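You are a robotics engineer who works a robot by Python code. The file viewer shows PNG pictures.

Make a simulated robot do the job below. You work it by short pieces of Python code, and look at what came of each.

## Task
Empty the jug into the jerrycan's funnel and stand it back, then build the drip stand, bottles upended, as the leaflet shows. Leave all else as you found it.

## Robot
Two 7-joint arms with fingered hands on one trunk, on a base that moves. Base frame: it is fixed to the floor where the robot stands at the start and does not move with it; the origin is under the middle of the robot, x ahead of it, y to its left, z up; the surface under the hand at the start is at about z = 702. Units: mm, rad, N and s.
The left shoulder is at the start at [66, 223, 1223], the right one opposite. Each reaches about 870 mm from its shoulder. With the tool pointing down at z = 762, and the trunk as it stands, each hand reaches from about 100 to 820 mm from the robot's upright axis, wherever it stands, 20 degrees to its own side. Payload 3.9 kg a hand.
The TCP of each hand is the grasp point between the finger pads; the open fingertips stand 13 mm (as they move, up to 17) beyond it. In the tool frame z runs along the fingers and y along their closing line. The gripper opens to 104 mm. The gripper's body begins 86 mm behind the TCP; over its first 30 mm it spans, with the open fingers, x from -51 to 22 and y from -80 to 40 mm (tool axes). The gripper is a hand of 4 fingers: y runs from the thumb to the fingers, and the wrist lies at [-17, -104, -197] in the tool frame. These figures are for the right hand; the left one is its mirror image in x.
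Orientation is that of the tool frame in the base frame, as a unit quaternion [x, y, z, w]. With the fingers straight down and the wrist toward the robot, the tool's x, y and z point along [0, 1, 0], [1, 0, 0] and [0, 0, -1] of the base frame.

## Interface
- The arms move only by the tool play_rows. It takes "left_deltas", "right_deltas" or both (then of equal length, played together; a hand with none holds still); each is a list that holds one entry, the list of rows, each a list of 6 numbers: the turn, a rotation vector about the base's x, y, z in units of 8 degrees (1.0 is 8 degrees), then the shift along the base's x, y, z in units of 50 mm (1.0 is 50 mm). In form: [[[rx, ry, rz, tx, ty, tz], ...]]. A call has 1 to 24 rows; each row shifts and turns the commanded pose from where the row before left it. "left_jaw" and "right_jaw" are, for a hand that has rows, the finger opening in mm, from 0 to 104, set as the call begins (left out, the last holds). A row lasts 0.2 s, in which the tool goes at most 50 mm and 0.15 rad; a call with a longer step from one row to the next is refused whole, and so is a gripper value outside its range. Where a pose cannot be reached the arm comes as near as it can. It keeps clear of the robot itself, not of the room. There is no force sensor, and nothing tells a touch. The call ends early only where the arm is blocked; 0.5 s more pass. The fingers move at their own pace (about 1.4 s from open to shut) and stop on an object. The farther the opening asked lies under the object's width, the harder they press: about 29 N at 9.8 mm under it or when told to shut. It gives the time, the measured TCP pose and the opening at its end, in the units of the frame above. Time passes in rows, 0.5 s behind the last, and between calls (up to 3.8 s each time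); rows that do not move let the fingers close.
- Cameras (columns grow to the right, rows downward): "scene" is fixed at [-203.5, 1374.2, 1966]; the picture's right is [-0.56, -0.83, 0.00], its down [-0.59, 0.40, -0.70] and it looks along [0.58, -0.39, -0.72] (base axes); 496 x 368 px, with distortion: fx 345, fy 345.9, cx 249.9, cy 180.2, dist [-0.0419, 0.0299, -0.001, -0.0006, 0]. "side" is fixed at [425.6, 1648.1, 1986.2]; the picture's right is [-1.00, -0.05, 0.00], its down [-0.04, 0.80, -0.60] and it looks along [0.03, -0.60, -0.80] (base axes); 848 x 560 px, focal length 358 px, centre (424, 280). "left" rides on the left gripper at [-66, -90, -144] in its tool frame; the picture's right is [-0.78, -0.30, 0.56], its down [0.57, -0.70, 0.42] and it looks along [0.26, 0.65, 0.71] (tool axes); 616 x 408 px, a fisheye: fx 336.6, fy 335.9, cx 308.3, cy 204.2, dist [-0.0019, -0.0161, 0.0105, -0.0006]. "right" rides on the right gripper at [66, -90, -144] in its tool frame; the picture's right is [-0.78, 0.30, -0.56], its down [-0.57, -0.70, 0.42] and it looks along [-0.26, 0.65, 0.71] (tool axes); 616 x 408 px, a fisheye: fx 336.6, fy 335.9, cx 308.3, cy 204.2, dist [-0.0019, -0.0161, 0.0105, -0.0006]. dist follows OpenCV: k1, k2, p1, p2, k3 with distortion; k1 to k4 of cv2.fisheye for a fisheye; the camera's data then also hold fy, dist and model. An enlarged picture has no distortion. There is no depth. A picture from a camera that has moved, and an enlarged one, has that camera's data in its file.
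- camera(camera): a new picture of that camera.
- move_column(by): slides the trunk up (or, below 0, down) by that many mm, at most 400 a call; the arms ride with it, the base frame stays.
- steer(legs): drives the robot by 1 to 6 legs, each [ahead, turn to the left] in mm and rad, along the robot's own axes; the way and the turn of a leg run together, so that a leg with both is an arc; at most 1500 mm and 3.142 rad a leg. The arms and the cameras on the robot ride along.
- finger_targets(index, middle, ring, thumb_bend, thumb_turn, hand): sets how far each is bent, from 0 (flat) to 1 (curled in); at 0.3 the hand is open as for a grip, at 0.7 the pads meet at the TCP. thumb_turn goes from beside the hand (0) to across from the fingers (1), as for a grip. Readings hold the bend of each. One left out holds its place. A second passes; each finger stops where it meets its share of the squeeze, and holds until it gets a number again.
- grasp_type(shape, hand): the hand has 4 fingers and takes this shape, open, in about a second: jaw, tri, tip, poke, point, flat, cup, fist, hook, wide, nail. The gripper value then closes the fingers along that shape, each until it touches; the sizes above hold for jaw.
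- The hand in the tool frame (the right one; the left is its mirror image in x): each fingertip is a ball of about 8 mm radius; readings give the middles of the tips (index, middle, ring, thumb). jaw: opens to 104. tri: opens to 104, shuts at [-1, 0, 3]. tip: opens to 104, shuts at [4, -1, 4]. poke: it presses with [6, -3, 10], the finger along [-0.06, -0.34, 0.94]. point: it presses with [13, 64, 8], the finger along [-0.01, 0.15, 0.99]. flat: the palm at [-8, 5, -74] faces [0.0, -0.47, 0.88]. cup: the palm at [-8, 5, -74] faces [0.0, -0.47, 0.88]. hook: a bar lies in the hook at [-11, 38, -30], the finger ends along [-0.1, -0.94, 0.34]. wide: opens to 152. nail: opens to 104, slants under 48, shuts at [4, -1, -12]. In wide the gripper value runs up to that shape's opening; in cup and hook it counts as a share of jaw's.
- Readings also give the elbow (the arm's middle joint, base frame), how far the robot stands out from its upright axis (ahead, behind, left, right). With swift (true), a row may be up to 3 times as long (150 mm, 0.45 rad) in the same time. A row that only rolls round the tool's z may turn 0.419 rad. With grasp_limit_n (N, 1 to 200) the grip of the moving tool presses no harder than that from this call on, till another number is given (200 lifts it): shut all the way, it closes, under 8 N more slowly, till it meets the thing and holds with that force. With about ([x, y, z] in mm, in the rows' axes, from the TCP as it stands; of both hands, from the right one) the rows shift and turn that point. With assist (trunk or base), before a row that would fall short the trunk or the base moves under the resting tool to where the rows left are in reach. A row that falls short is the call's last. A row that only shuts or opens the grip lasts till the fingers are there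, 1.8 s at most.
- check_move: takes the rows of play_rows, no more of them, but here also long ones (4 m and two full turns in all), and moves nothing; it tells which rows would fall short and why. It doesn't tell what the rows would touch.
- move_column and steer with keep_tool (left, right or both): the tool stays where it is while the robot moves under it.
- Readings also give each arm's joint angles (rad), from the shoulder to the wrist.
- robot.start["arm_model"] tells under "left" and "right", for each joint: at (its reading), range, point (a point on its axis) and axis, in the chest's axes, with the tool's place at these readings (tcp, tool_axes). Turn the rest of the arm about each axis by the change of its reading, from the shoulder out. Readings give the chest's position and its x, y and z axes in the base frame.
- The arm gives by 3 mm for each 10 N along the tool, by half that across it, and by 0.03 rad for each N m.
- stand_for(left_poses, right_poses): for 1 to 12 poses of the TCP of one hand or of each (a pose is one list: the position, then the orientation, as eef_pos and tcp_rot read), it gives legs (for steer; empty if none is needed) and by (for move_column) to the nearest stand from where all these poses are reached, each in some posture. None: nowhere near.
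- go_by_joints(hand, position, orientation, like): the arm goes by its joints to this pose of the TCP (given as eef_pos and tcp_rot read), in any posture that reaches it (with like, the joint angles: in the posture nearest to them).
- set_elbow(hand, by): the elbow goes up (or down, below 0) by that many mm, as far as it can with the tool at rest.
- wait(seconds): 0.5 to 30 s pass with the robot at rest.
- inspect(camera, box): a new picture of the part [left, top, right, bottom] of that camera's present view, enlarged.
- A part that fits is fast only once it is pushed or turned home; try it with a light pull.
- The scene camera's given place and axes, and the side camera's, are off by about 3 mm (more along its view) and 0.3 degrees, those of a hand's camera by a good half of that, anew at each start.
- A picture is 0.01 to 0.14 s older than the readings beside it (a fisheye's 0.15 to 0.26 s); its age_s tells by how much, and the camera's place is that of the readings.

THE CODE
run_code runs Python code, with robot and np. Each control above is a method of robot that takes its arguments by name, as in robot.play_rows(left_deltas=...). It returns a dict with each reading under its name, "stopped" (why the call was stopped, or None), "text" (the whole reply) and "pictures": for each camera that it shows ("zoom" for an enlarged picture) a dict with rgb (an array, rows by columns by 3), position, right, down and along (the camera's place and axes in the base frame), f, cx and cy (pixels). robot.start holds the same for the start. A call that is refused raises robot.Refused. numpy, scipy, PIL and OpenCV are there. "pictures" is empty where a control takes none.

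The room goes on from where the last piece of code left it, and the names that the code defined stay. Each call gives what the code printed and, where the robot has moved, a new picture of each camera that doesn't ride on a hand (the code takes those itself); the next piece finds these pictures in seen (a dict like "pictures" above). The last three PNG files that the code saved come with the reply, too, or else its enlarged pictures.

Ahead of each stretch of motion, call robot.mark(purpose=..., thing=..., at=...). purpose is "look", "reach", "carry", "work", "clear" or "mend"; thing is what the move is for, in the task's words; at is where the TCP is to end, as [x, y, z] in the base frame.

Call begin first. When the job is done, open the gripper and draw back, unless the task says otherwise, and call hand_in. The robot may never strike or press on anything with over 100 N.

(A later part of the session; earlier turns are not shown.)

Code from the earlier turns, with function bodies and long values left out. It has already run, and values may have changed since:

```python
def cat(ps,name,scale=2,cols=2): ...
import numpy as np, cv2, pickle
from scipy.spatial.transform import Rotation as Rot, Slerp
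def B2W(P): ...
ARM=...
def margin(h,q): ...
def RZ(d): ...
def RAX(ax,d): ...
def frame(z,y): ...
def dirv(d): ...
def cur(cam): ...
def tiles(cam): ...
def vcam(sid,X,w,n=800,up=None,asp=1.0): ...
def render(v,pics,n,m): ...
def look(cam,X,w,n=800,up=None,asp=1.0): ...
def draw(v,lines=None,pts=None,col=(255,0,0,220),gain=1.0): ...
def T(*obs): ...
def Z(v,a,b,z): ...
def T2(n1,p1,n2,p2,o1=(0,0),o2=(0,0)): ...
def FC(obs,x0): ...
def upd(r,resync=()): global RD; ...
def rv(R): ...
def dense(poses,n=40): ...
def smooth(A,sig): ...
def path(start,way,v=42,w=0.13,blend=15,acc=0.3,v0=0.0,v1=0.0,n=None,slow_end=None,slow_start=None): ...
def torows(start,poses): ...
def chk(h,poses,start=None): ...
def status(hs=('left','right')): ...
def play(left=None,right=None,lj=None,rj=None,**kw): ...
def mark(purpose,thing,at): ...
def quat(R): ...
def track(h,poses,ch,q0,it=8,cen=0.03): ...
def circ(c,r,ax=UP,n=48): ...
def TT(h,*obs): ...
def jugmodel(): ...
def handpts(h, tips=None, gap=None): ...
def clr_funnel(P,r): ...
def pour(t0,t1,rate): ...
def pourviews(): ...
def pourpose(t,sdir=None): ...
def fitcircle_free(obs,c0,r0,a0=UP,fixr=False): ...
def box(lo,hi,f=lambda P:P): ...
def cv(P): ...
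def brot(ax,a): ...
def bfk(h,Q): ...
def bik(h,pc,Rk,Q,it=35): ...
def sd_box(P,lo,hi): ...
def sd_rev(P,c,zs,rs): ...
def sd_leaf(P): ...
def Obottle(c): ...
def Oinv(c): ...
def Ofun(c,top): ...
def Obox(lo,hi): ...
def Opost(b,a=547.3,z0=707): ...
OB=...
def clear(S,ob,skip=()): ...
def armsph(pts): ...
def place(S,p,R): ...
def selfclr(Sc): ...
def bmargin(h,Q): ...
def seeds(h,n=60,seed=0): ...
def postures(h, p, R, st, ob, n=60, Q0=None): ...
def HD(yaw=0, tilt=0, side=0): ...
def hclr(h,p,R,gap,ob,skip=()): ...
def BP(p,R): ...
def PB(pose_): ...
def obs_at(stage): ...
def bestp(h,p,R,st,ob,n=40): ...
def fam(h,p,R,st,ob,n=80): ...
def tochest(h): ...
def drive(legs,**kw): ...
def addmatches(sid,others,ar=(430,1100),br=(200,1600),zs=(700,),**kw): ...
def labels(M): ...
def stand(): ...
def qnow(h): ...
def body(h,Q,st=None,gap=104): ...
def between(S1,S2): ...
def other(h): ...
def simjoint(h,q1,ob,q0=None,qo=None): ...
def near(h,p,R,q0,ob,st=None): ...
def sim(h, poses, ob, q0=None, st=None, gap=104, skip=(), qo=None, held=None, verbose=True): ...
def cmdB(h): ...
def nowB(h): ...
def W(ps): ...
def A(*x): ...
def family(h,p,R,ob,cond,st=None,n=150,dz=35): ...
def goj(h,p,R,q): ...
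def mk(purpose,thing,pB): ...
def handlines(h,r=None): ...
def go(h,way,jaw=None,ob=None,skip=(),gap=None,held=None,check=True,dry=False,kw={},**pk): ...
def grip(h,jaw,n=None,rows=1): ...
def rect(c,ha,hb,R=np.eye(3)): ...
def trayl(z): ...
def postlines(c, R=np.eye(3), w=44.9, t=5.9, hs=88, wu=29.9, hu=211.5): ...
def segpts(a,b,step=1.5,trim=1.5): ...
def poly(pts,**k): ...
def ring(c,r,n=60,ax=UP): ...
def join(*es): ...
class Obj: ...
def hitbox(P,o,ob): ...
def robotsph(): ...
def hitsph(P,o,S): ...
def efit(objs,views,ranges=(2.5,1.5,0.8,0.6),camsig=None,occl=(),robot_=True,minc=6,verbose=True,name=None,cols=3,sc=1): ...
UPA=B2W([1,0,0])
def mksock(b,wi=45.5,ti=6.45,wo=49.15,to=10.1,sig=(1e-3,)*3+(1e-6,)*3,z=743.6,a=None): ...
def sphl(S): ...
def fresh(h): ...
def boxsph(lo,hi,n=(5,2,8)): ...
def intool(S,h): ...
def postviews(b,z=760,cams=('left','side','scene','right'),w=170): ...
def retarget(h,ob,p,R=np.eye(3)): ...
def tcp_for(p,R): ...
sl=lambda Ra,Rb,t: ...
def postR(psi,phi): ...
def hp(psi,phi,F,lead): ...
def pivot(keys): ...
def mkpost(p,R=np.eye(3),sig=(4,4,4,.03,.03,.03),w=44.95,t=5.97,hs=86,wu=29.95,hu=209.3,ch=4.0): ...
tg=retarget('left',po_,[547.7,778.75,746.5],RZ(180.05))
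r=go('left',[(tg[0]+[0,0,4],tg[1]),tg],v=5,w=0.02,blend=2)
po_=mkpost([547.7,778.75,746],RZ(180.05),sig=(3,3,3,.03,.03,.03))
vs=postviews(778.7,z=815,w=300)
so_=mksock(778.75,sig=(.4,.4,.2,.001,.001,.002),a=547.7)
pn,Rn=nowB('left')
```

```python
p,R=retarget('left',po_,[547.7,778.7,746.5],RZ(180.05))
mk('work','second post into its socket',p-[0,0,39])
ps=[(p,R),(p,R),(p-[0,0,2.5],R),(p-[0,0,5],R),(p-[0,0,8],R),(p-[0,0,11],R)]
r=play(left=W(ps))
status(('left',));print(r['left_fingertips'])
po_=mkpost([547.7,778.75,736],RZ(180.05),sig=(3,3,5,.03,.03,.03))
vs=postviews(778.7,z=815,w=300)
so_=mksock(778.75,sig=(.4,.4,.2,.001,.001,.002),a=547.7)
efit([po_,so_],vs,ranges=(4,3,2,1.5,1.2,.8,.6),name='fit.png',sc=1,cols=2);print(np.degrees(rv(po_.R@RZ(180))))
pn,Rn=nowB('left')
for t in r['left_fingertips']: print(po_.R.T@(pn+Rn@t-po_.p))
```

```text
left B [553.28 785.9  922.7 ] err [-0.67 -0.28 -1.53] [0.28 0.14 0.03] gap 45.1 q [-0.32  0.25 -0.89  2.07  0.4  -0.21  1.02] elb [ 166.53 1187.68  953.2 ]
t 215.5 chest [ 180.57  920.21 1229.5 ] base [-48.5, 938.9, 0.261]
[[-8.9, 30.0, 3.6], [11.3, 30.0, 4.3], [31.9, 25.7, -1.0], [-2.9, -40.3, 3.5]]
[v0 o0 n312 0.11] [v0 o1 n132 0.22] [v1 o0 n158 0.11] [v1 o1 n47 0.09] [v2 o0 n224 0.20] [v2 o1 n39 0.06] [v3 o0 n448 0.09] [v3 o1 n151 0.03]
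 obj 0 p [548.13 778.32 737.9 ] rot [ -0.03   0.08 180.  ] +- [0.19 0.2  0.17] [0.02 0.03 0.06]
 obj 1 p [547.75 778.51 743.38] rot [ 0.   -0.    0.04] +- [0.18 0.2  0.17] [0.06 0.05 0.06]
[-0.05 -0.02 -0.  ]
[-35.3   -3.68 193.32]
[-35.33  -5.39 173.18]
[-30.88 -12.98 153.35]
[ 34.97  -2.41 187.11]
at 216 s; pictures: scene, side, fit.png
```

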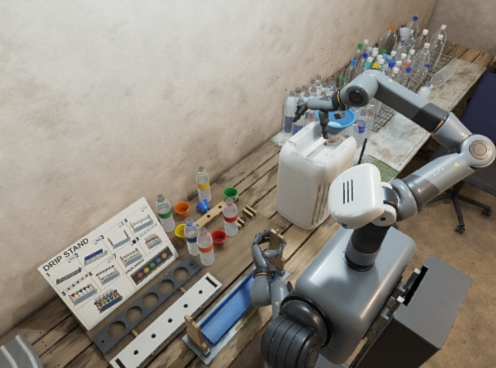

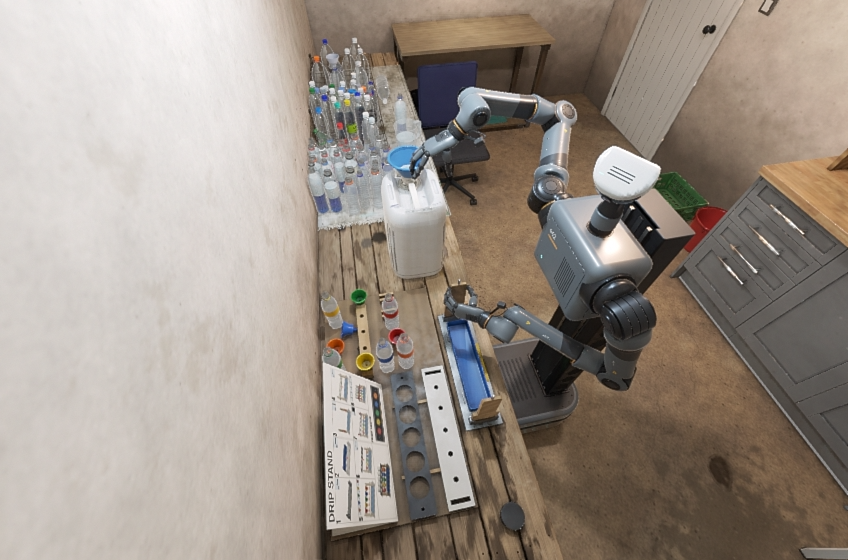

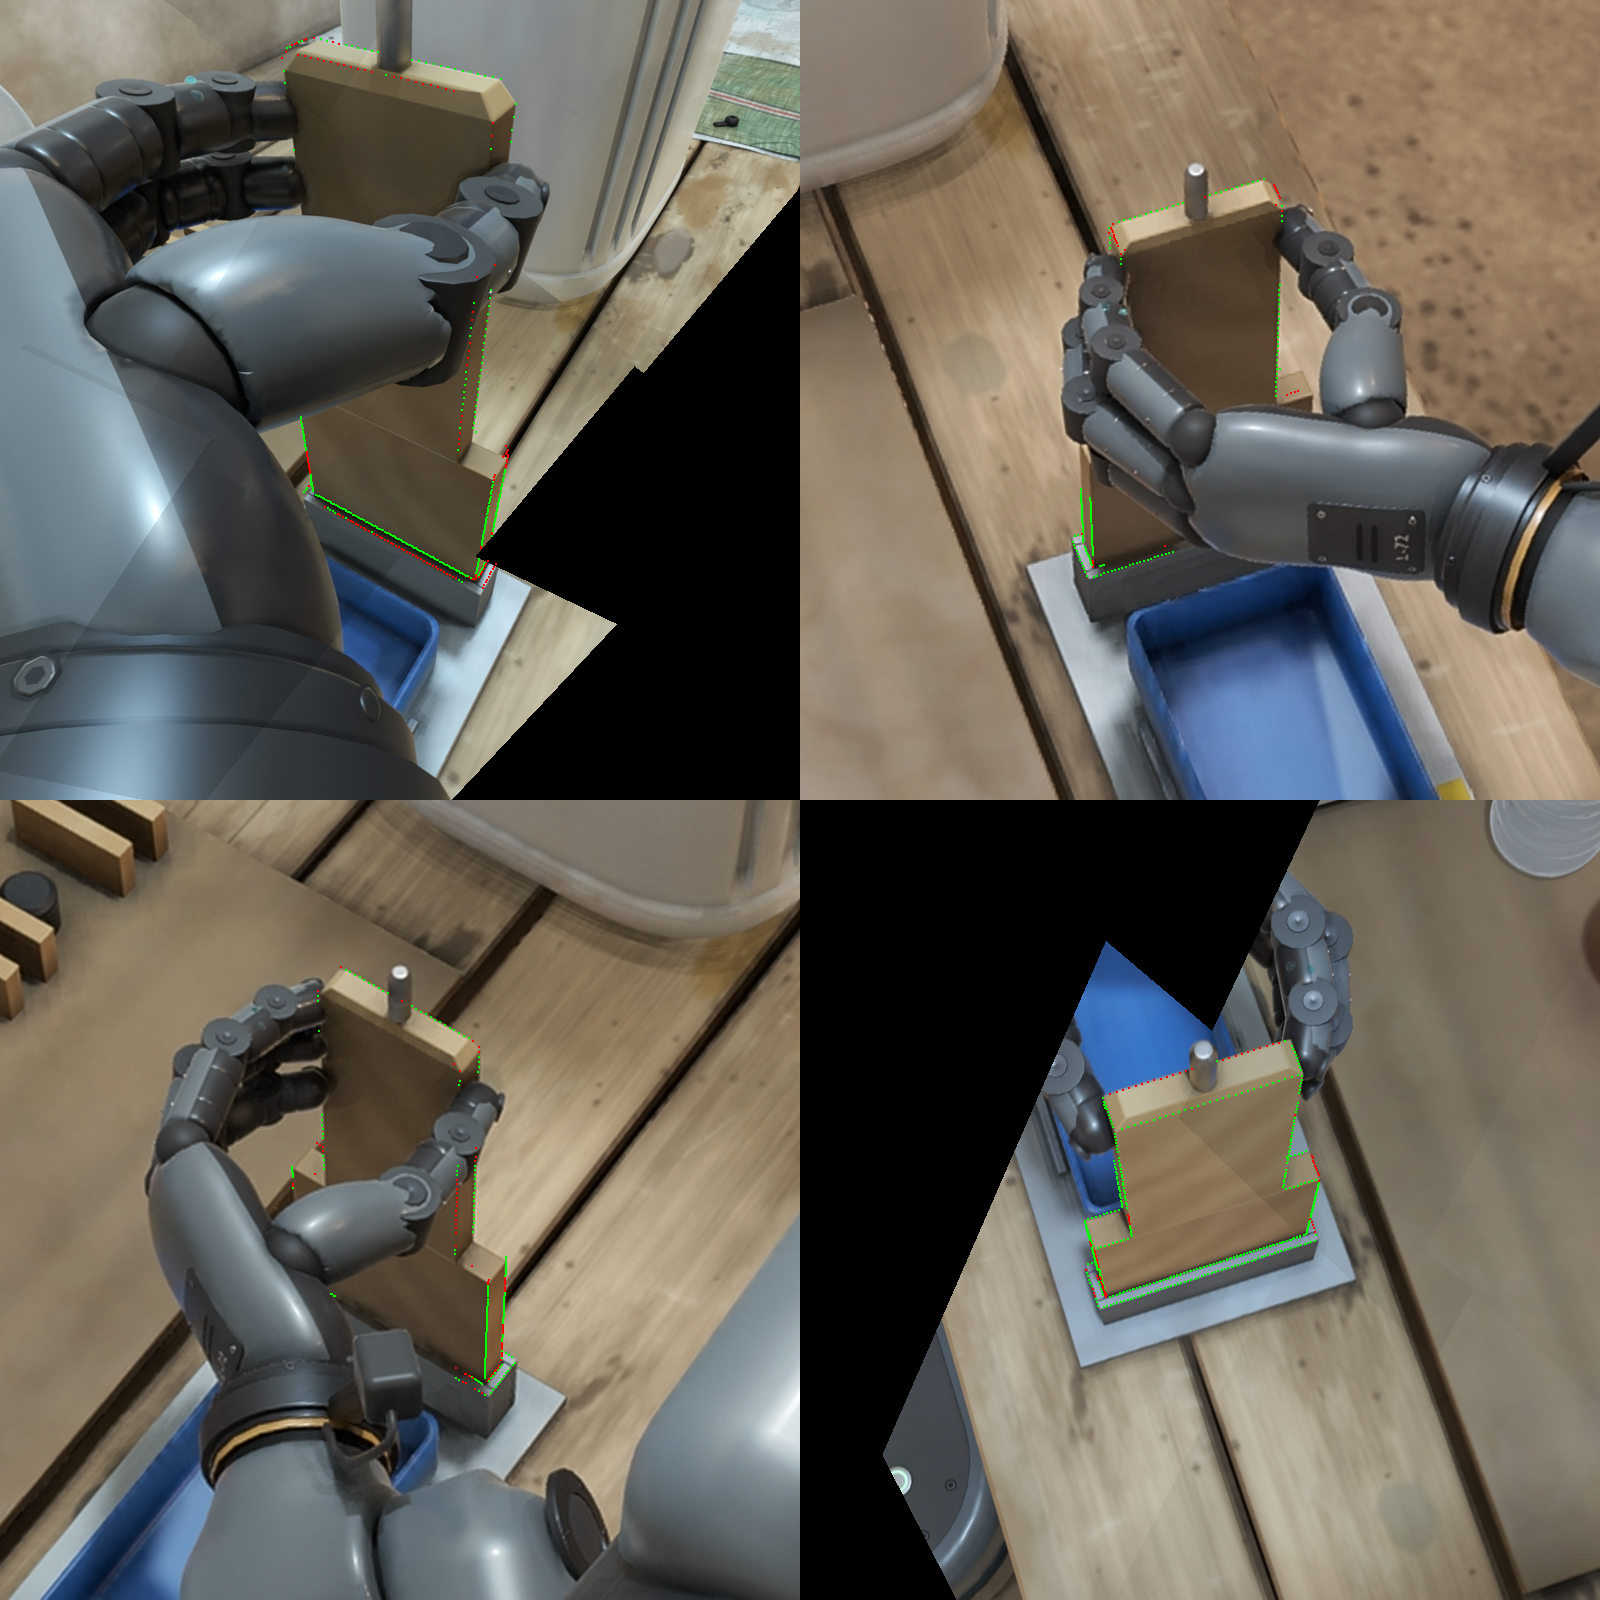

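```python
p,R=cmdB('left')
r=go('left',[(p-[0,0,33],R)],v=7,blend=0,slow_end=(6,2.5))
status(('left',));print(r['left_fingertips'])
po_=mkpost([547.7,778.75,708],RZ(180.05),sig=(3,3,5,.03,.03,.03))
vs=postviews(778.7,z=815,w=300)
so_=mksock(778.75,sig=(.4,.4,.2,.001,.001,.002),a=547.7)
efit([po_,so_],vs,ranges=(3,2,1.5,1.2,.8,.6),name='fit.png',sc=1,cols=2);print(np.degrees(rv(po_.R@RZ(180))))
```

```text
left B [554.47 786.12 896.  ] err [ 0.52 -0.06  4.77] [-0.24 -0.38  0.11] gap 45.1 q [-0.28  0.28 -0.91  1.98  0.45 -0.12  1.01] elb [ 177.8  1197.35  949.2 ]
t 217.8 chest [ 179.28  919.6  1229.2 ] base [-48.5, 938.9, 0.261]
[[-8.9, 30.0, 3.6], [11.3, 30.0, 4.3], [31.9, 25.7, -1.0], [-2.9, -40.3, 3.5]]
[v0 o0 n215 0.12] [v0 o1 n137 0.74] [v1 o0 n116 0.09] [v1 o1 n37 0.17] [v2 o0 n246 0.14] [v2 o1 n85 0.16] [v3 o0 n354 0.08] [v3 o1 n150 0.08]
 obj 0 p [548.14 778.9  708.23] rot [  -0.23    0.89 -179.84] +- [0.2  0.22 0.17] [0.03 0.03 0.06]
 obj 1 p [547.88 778.57 743.67] rot [ 0.   -0.03 -0.01] +- [0.18 0.2  0.17] [0.06 0.05 0.06]
[0.57 0.14 0.15]
at 218 s; pictures: scene, side, fit.png
```

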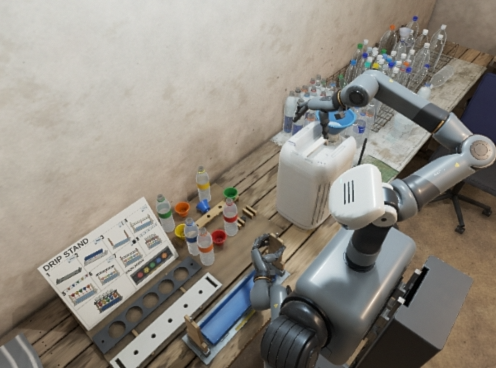

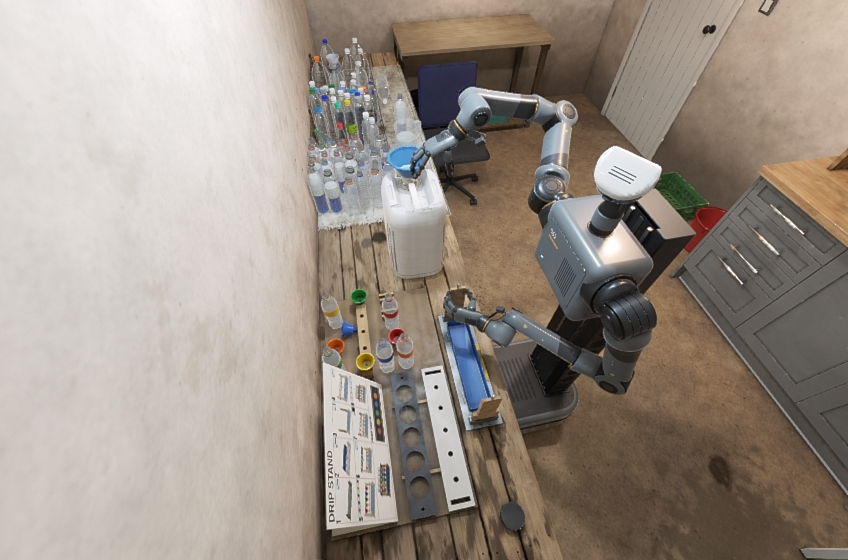

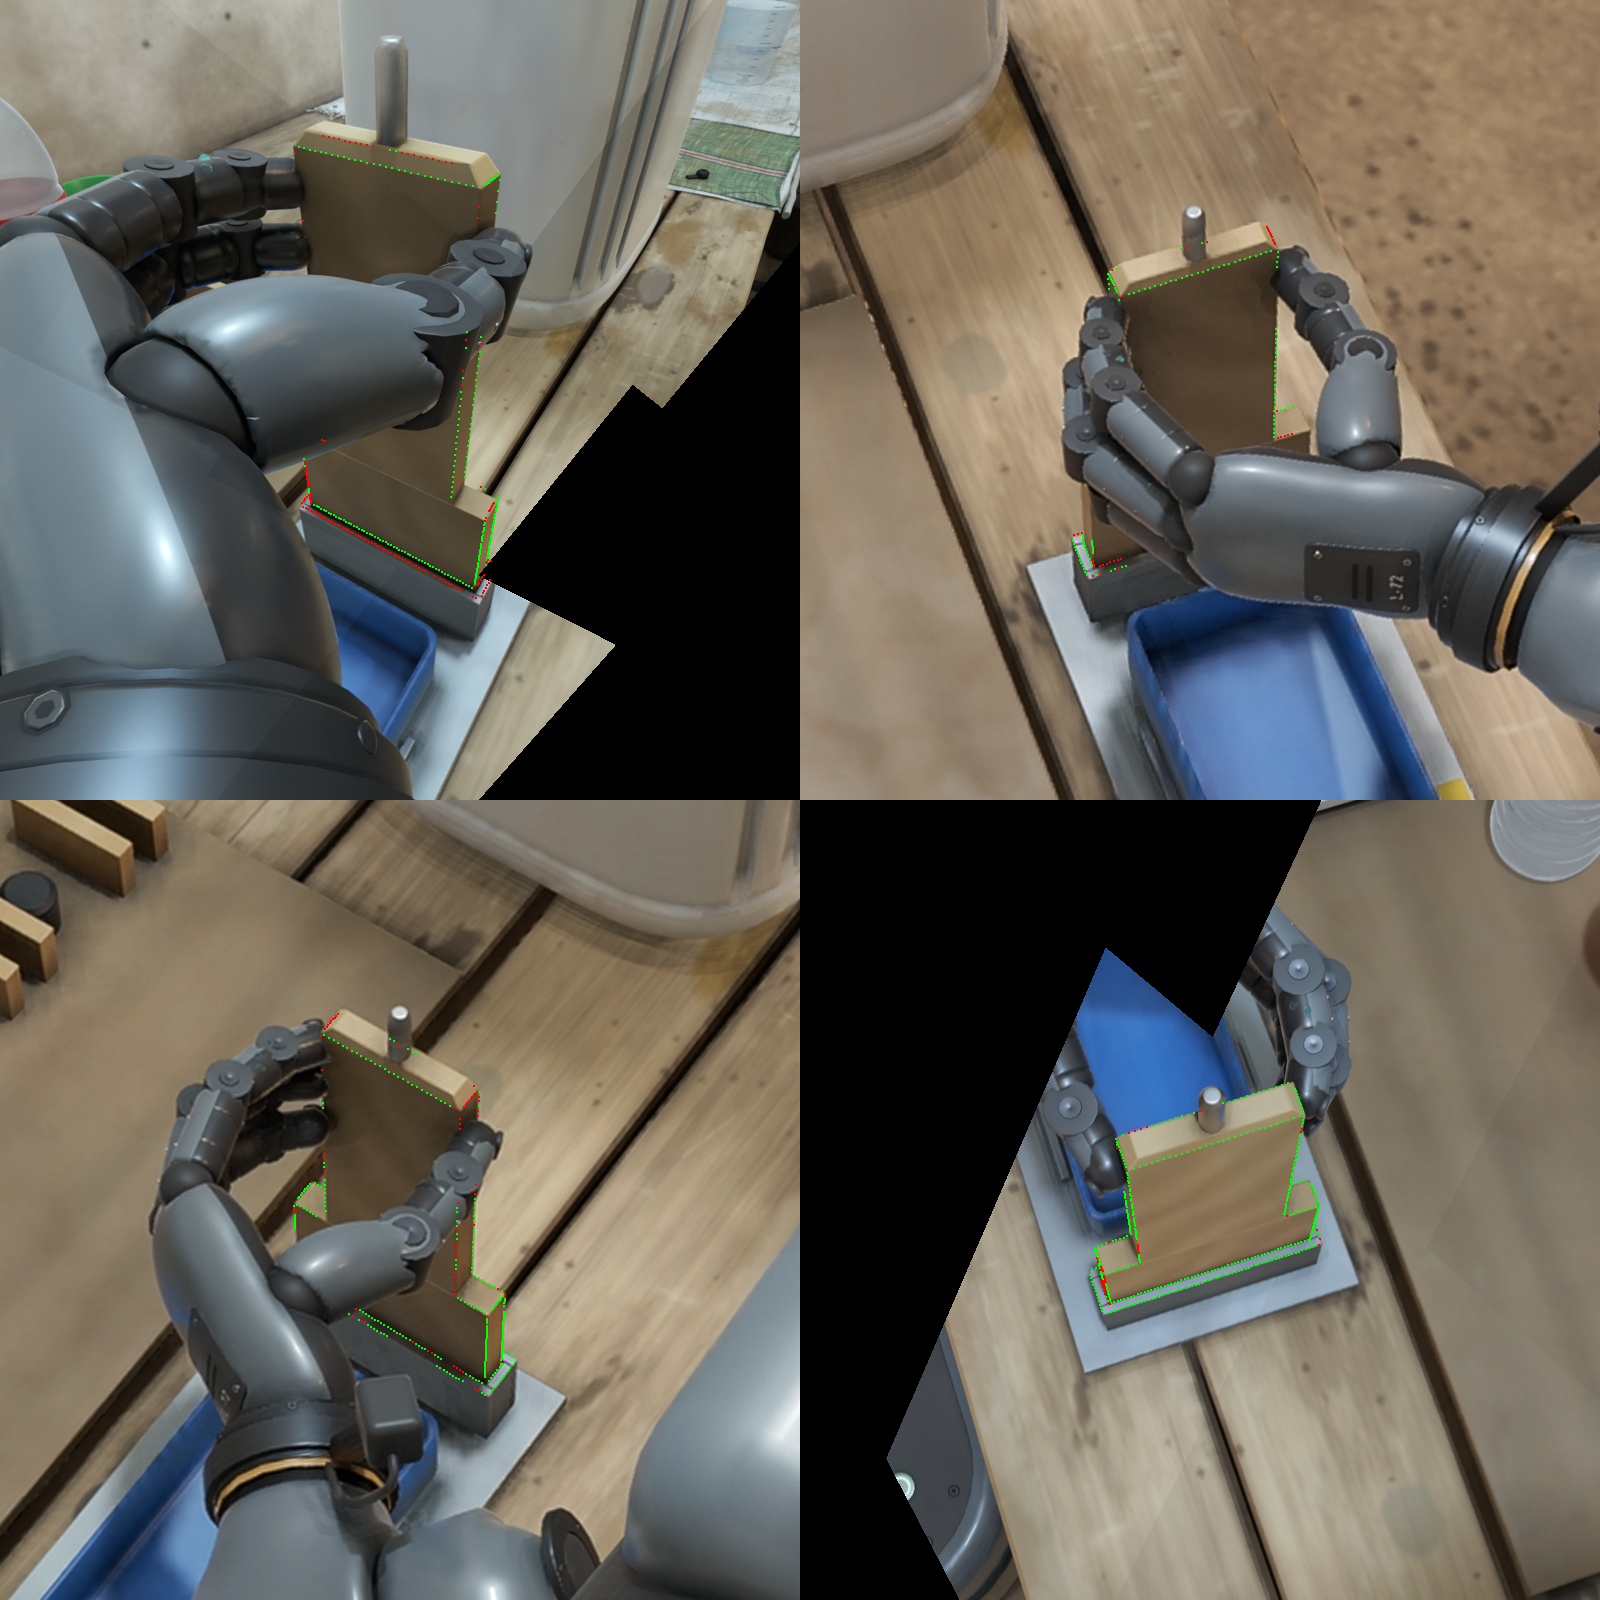

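```python
OB['post2']=Opost(778.7)
print(ARM['left']['rng'].T)
Sg=np.array([683.9,1207,724.5]);R180=HD(180)
p0,R0=cmdB('left');p0=p0+[0,0,6]
def route(mids,last=Sg+[0,0,60]):
    return path((p0,R0),[(p0+[0,35,8],R0)]+mids+[(last+[0,0,150],R180),(last,R180),(Sg,R180)],blend=25,w=0.14)
for mids in ([(np.array([590,900,1010.]),sl(R0,HD(-90),.55)),(np.array([640,1030,1040.]),HD(-100)),(np.array([680,1170,1000.]),HD(-160))],
             [(np.array([590,900,1010.]),sl(R0,HD(-120,0,-20),.5)),(np.array([640,1030,1040.]),HD(-120,0,-20)),(np.array([680,1170,1000.]),HD(-165))],
             [(np.array([590,900,1010.]),sl(R0,HD(-60,0,0),.55)),(np.array([640,1030,1040.]),HD(-60)),(np.array([680,1170,1000.]),HD(-150))]):
    ps=route(mids);Q=sim('left',ps,OB,gap=96,skip=('table','shelf'));print(np.abs(np.diff(Q,axis=0)).max(0))
    ps2=path((Sg,R180),[(Sg+[0,0,250],R180),(np.array([547.5,987,975.]),R180),(np.array([547.5,987,796.]),R180)],blend=30)
    sim('left',ps2,OB,q0=Q[-1],gap=80,skip=('table','shelf'))
```

```text
[[-1.15 -0.4  -2.57  0.03 -2.86 -2.01 -3.  ]
 [ 2.97  2.57  2.57  2.51  2.86  2.01  3.  ]]
left n=34 err 0.0 margin 0.03(q3@17) arm 56 post1@5 hand 11 plate@33 other 315 self 87 qend [ 1.25  0.5  -2.51  0.59 -0.44  1.42 -0.07]
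[0.43 0.14 0.38 0.13 0.2  0.14 0.13]
left n=19 err 0.0 margin 0.06(q3@6) arm 87 b_orange@18 hand 19 post1@0 other 320 self 187 qend [ 1.67  0.44 -2.39  1.48 -0.47  1.01  0.51]
left n=33 err 0.0 margin 0.28(q6@24) arm 30 post1@6 hand 11 plate@32 other 315 self 88 qend [ 1.11  0.56 -1.97  0.51 -0.96  1.53  0.01]
[0.17 0.14 0.11 0.14 0.1  0.13 0.15]
left n=19 err 0.0 margin 0.28(q6@7) arm 78 post1@0 hand 19 post1@0 other 322 self 187 qend [ 1.35  0.61 -1.93  1.41 -0.99  1.25  0.77]
left n=36 err 0.0 margin 0.03(q6@27) arm 53 post1@35 hand 11 plate@35 other 309 self 87 qend [ 0.9   0.62 -1.25  0.95  1.57 -1.69 -2.69]
[0.13 0.11 0.1  0.12 0.16 0.11 0.25]
left n=19 err 0.0 margin 0.03(q6@6) arm 58 post1@0 hand 19 post1@0 other 325 self 187 qend [ 0.97  0.66 -1.36  1.78  1.71 -1.56 -1.9 ]
at 218 s; pictures: none, as the robot has not moved
```

```python
def mkshelf(p,R=np.eye(3),sig=(3,3,2,.01,.01,.02),L=226,Wd=40,sb=204.75):
    es=[poly(rect([0,0,0],Wd,L),4)]+[poly(rect([0,s*sb,0],30.75,6.85),1.5) for s in(1,-1)]+[ring([0,74*k,0],8.5) for k in range(-2,3)]
    return Obj(join(*es),[],p,R,sig)
try:
    sh=mkshelf([683.9,1203.3,728.5])
    vs=[look(c,B2W([684,b,728]),260,900,up=UPA) for c in ('side','scene') for b in (1090,1316)]
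    efit([sh],vs,ranges=(3,2,1.2,.8,.6),name='fit.png',sc=0.9,cols=2,occl=[mkpost([547.05,1188.6,707.9])])
except Exception as e: print(repr(e))
```

```text
TypeError('poly() takes 1 positional argument but 2 were given')
at 218 s; pictures: none, as the robot has not moved
```

```python
def mkshelf(p,R=np.eye(3),sig=(3,3,2,.01,.01,.02),L=226,Wd=40,sb=204.75):
    es=[poly(rect([0,0,0],Wd,L))]+[poly(rect([0,s*sb,0],30.75,6.85)) for s in(1,-1)]+[ring([0,74*k,0],8.5,30) for k in range(-2,3)]
    return Obj(join(*es),[],p,R,sig)
sh=mkshelf([683.9,1203.3,728.5])
vs=[look(c,B2W([684,b,728]),260,900,up=UPA) for c in ('side','scene') for b in (1090,1316)]
efit([sh],vs,ranges=(3,2,1.2,.8,.6),name='fit.png',sc=0.9,cols=2,occl=[mkpost([547.05,1188.6,707.9])])
```

```text
[v0 o0 n541 0.10] [v1 o0 n523 0.10] [v2 o0 n522 0.08] [v3 o0 n469 0.08]
 obj 0 p [ 683.91 1203.    730.66] rot [-0.05  0.31  0.09] +- [0.19 0.2  0.18] [0.03 0.05 0.01]
at 218 s; pictures: fit.png
```

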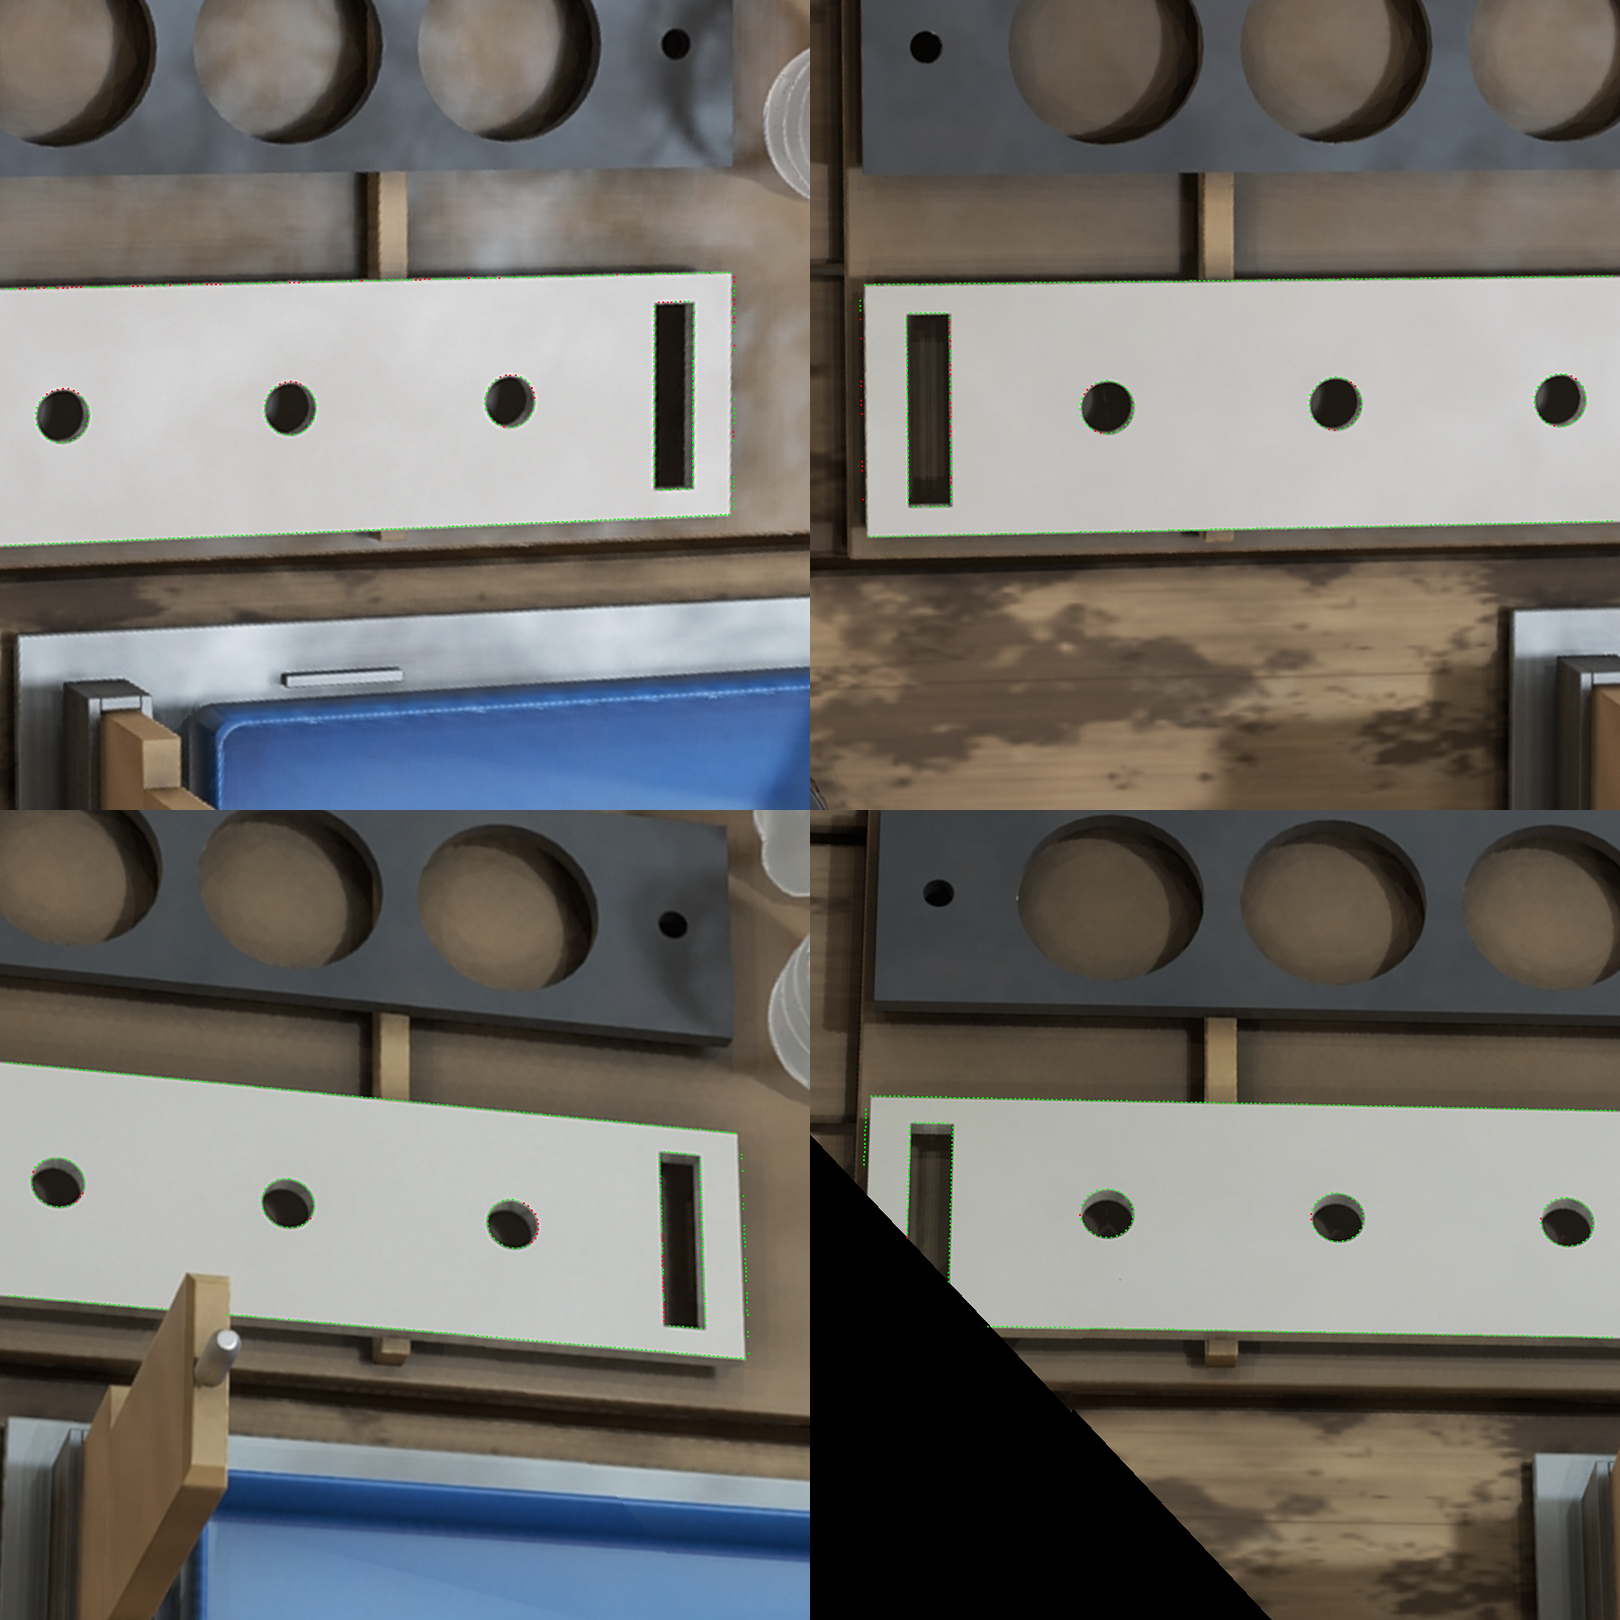

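```python
Sg=np.array([683.9,1207.5,725.5])
p0,R0=cmdB('left');p0=p0+[0,0,5]
way=[(p0+[0,32,10],R0),(np.array([560,860,1030.]),sl(R0,HD(-120,0,-20),.3)),(np.array([600,930,1070.]),sl(R0,HD(-120,0,-20),.65)),(np.array([645,1040,1040.]),HD(-122,0,-20)),(np.array([684,1170,970.]),HD(-166)),(Sg+[3,0,120],R180),(Sg+[0,0,32],R180)]
ps=path((p0,R0),way,blend=25,w=0.14,slow_start=(20,14),slow_end=(25,14));Q=sim('left',ps,OB,gap=96,skip=('table','shelf'));print(np.abs(np.diff(Q,axis=0)).max(0))
print([hclr('left',p_,R_,96,{'p':OB['post2']})[0] for p_,R_ in ps[:8]],[hclr('left',p_,R_,96,{'p':OB['post1']})[0] for p_,R_ in ps[-14:]])
```

```text
left n=33 err 0.0 margin 0.19(q4@7) arm 69 post1@5 hand 12 post2@0 other 314 self 88 qend [ 1.21  0.67 -2.04  0.7  -0.9   1.51  0.07]
[0.24 0.14 0.18 0.1  0.12 0.13 0.12]
[12, 19, 32, 44, 61, 79, 96, 113] [158, 153, 138, 113, 89, 66, 45, 37, 35, 33, 28, 23, 20, 17]
at 218 s; pictures: none, as the robot has not moved
```

```python
mk('clear','second post',p0+[0,32,10])
r=play(left=W([(p0,R0)]));r=grip('left',94)
mk('reach','white shelf',Sg)
r=go('left',way,blend=25,w=0.14,slow_start=(20,14),slow_end=(25,14))
status(('left',));print(r['left_fingertips'])
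p2_=mkpost([547.8,778.7,707.9],sig=(2,2,2,.03,.03,.02));p1_=mkpost([547.1,1188.4,707.9],sig=(2,2,2,.03,.03,.02))
vs=postviews(778.7,z=815,w=300,cams=('side','scene','right'))
efit([p2_,mksock(778.7,a=547.8)],vs,ranges=(2,1.5,1.2,.8,.6),name='fit.png',sc=0.7)
vs=[look(c,B2W([684,1205,740]),190,640,up=UPA) for c in ('left','side','scene')]
cat([draw(v,handlines('left')+[B2W(rect([683.9,1203,729.5],40,225))]) for v in vs],'g.png',1,3)
```

```text
left gap 93.8 tips [[-12.0, 54.7, 4.4], [10.5, 55.3, 3.9], [33.6, 54.2, -0.2], [-0.1, -56.3, 1.5]] bend [0.33, 0.34, 0.34, 0.34, 0.98]
left B [ 684.14 1209.03  755.7 ] err [ 0.24  1.53 -1.8 ] [-0.18 -0.14  0.18] gap 93.9 q [ 1.19  0.67 -1.97  0.7  -0.96  1.52  0.08] elb [ 516.34 1254.42 1155.5 ]
t 227.8 chest [ 179.67  919.09 1229.5 ] base [-48.5, 938.9, 0.261]
[[-12.2, 53.9, 4.3], [10.5, 55.3, 3.9], [33.6, 54.2, -0.2], [-0.1, -56.3, 1.5]]
[v0 o0 n324 0.11] [v0 o1 n120 0.10] [v1 o0 n313 0.12] [v1 o1 n132 0.17] [v2 o0 n373 0.08] [v2 o1 n150 0.06]
 obj 0 p [548.06 778.95 708.92] rot [ 0.12  0.06 -0.21] +- [0.06 0.09 0.12] [0.03 0.02 0.06]
at 228 s; pictures: scene, side, fit.png, g.png
```

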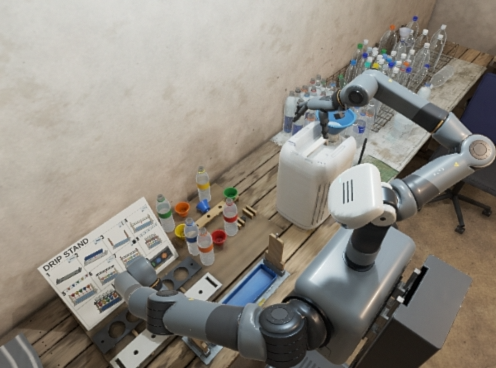

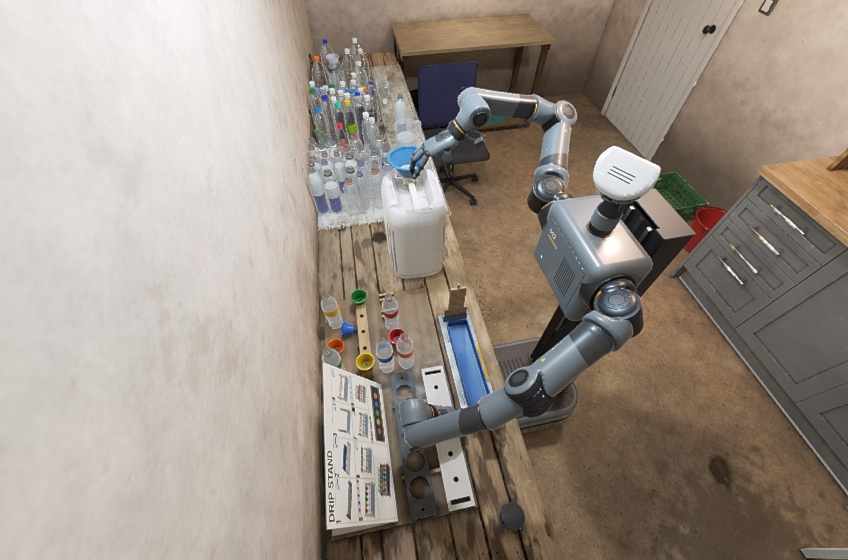

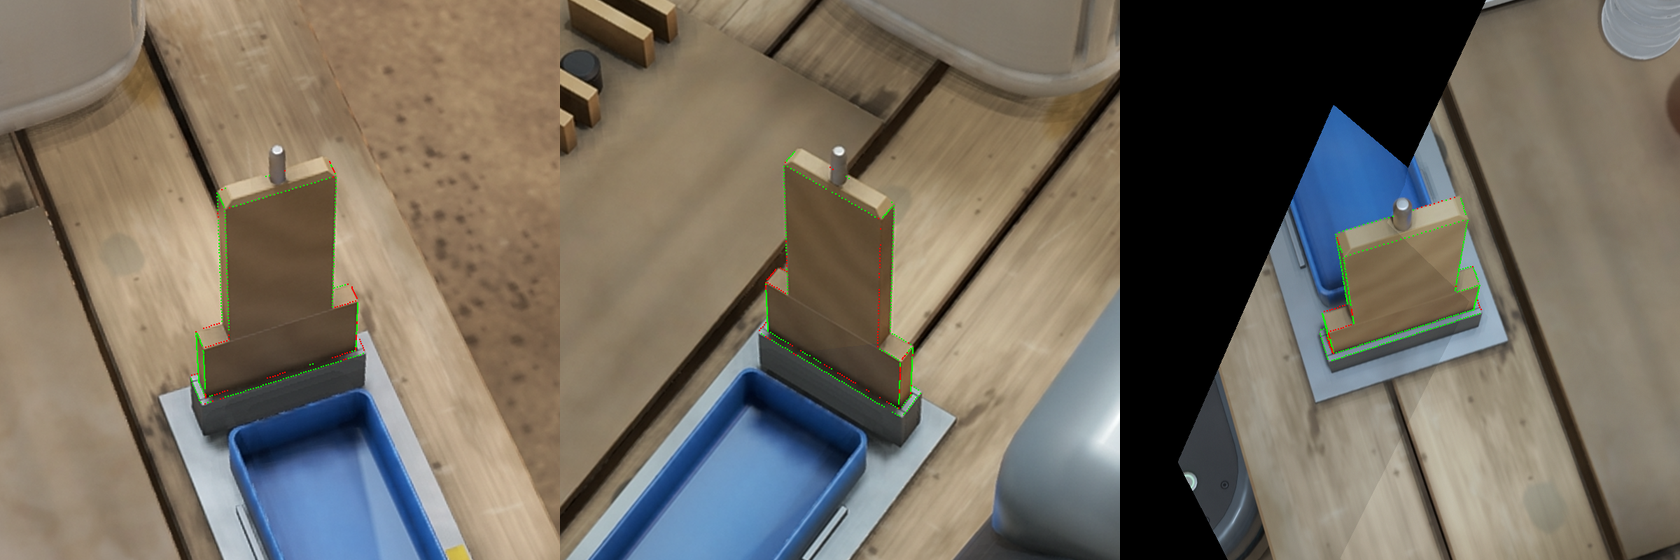

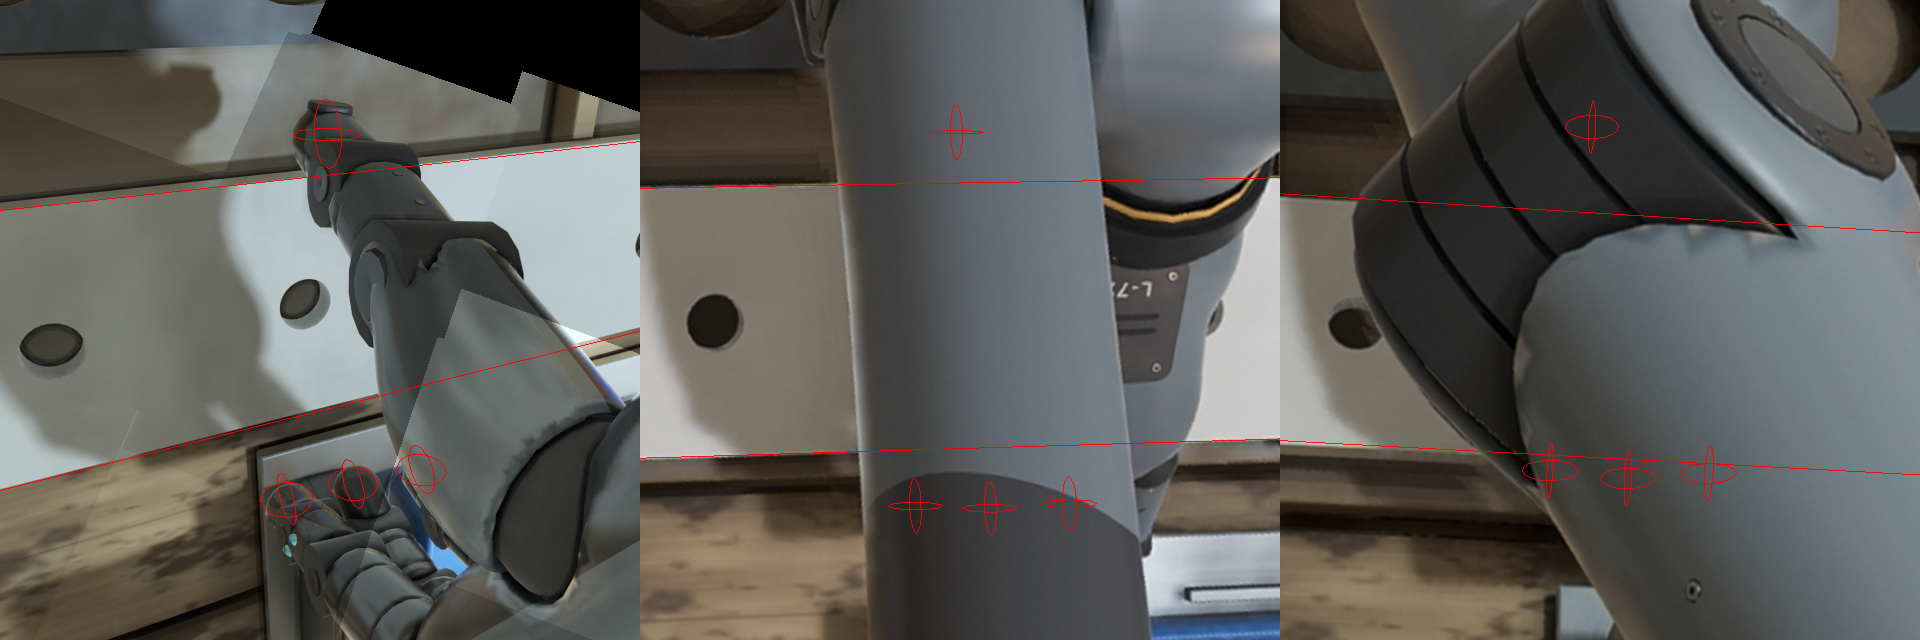

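```python
Sg=np.array([683.7,1206.3,726.3])
r=go('left',[(Sg,R180)],v=14,blend=0);status(('left',))
r=grip('left',0,22);status(('left',))
sh=mkshelf([683.9,1203.0,729.8],L=225)
def shviews(p,cams=('left','side','scene'),w=260): return [look(c,B2W(p+[0,d,0]),w,800,up=UPA) for c in cams for d in (-113,113)]
vs=shviews(sh.p)
efit([sh],vs,ranges=(4,3,2,1.2,.8,.6),name='fit.png',sc=0.8,cols=3,occl=[p1_])
pn,Rn=nowB('left')
for t in r['left_fingertips']: print(sh.R.T@(pn+Rn@t-sh.p))
```

```text
left B [ 683.32 1206.97  726.1 ] err [-0.38  0.67 -0.2 ] [-0.11 -0.23  0.18] gap 93.9 q [ 1.12  0.58 -1.97  0.54 -0.95  1.52  0.02] elb [ 514.55 1234.77 1125.4 ]
t 229.5 chest [ 179.65  919.   1229.5 ] base [-48.5, 938.9, 0.261]
left gap 79.5 tips [[-11.0, 43.1, 4.3], [10.9, 43.5, 3.7], [32.6, 44.6, 0.5], [-0.7, -49.9, 3.9]] bend [0.43, 0.43, 0.42, 0.37, 0.99]
left B [ 683.37 1206.75  725.8 ] err [-0.33  0.45 -0.5 ] [-0.11 -0.23  0.18] gap 79.5 q [ 1.12  0.58 -1.97  0.54 -0.95  1.52  0.02] elb [ 514.55 1234.77 1125.4 ]
t 231.0 chest [ 179.86  919.05 1229.5 ] base [-48.5, 938.9, 0.261]
[v0 o0 n203 0.03] [v1 o0 n448 0.05] [v2 o0 n297 0.23] [v3 o0 n464 0.09] [v4 o0 n275 0.11] [v5 o0 n385 0.06]
 obj 0 p [ 685.93 1203.02  730.12] rot [-0.03  0.18  0.62] +- [0.18 0.18 0.17] [0.03 0.05 0.01]
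[-45.48  15.08  -8.96]
[-46.06  -6.82  -8.33]
[-47.35 -28.51  -5.1 ]
[47.43  4.07 -7.87]
at 231 s; pictures: scene, side, fit.png
```

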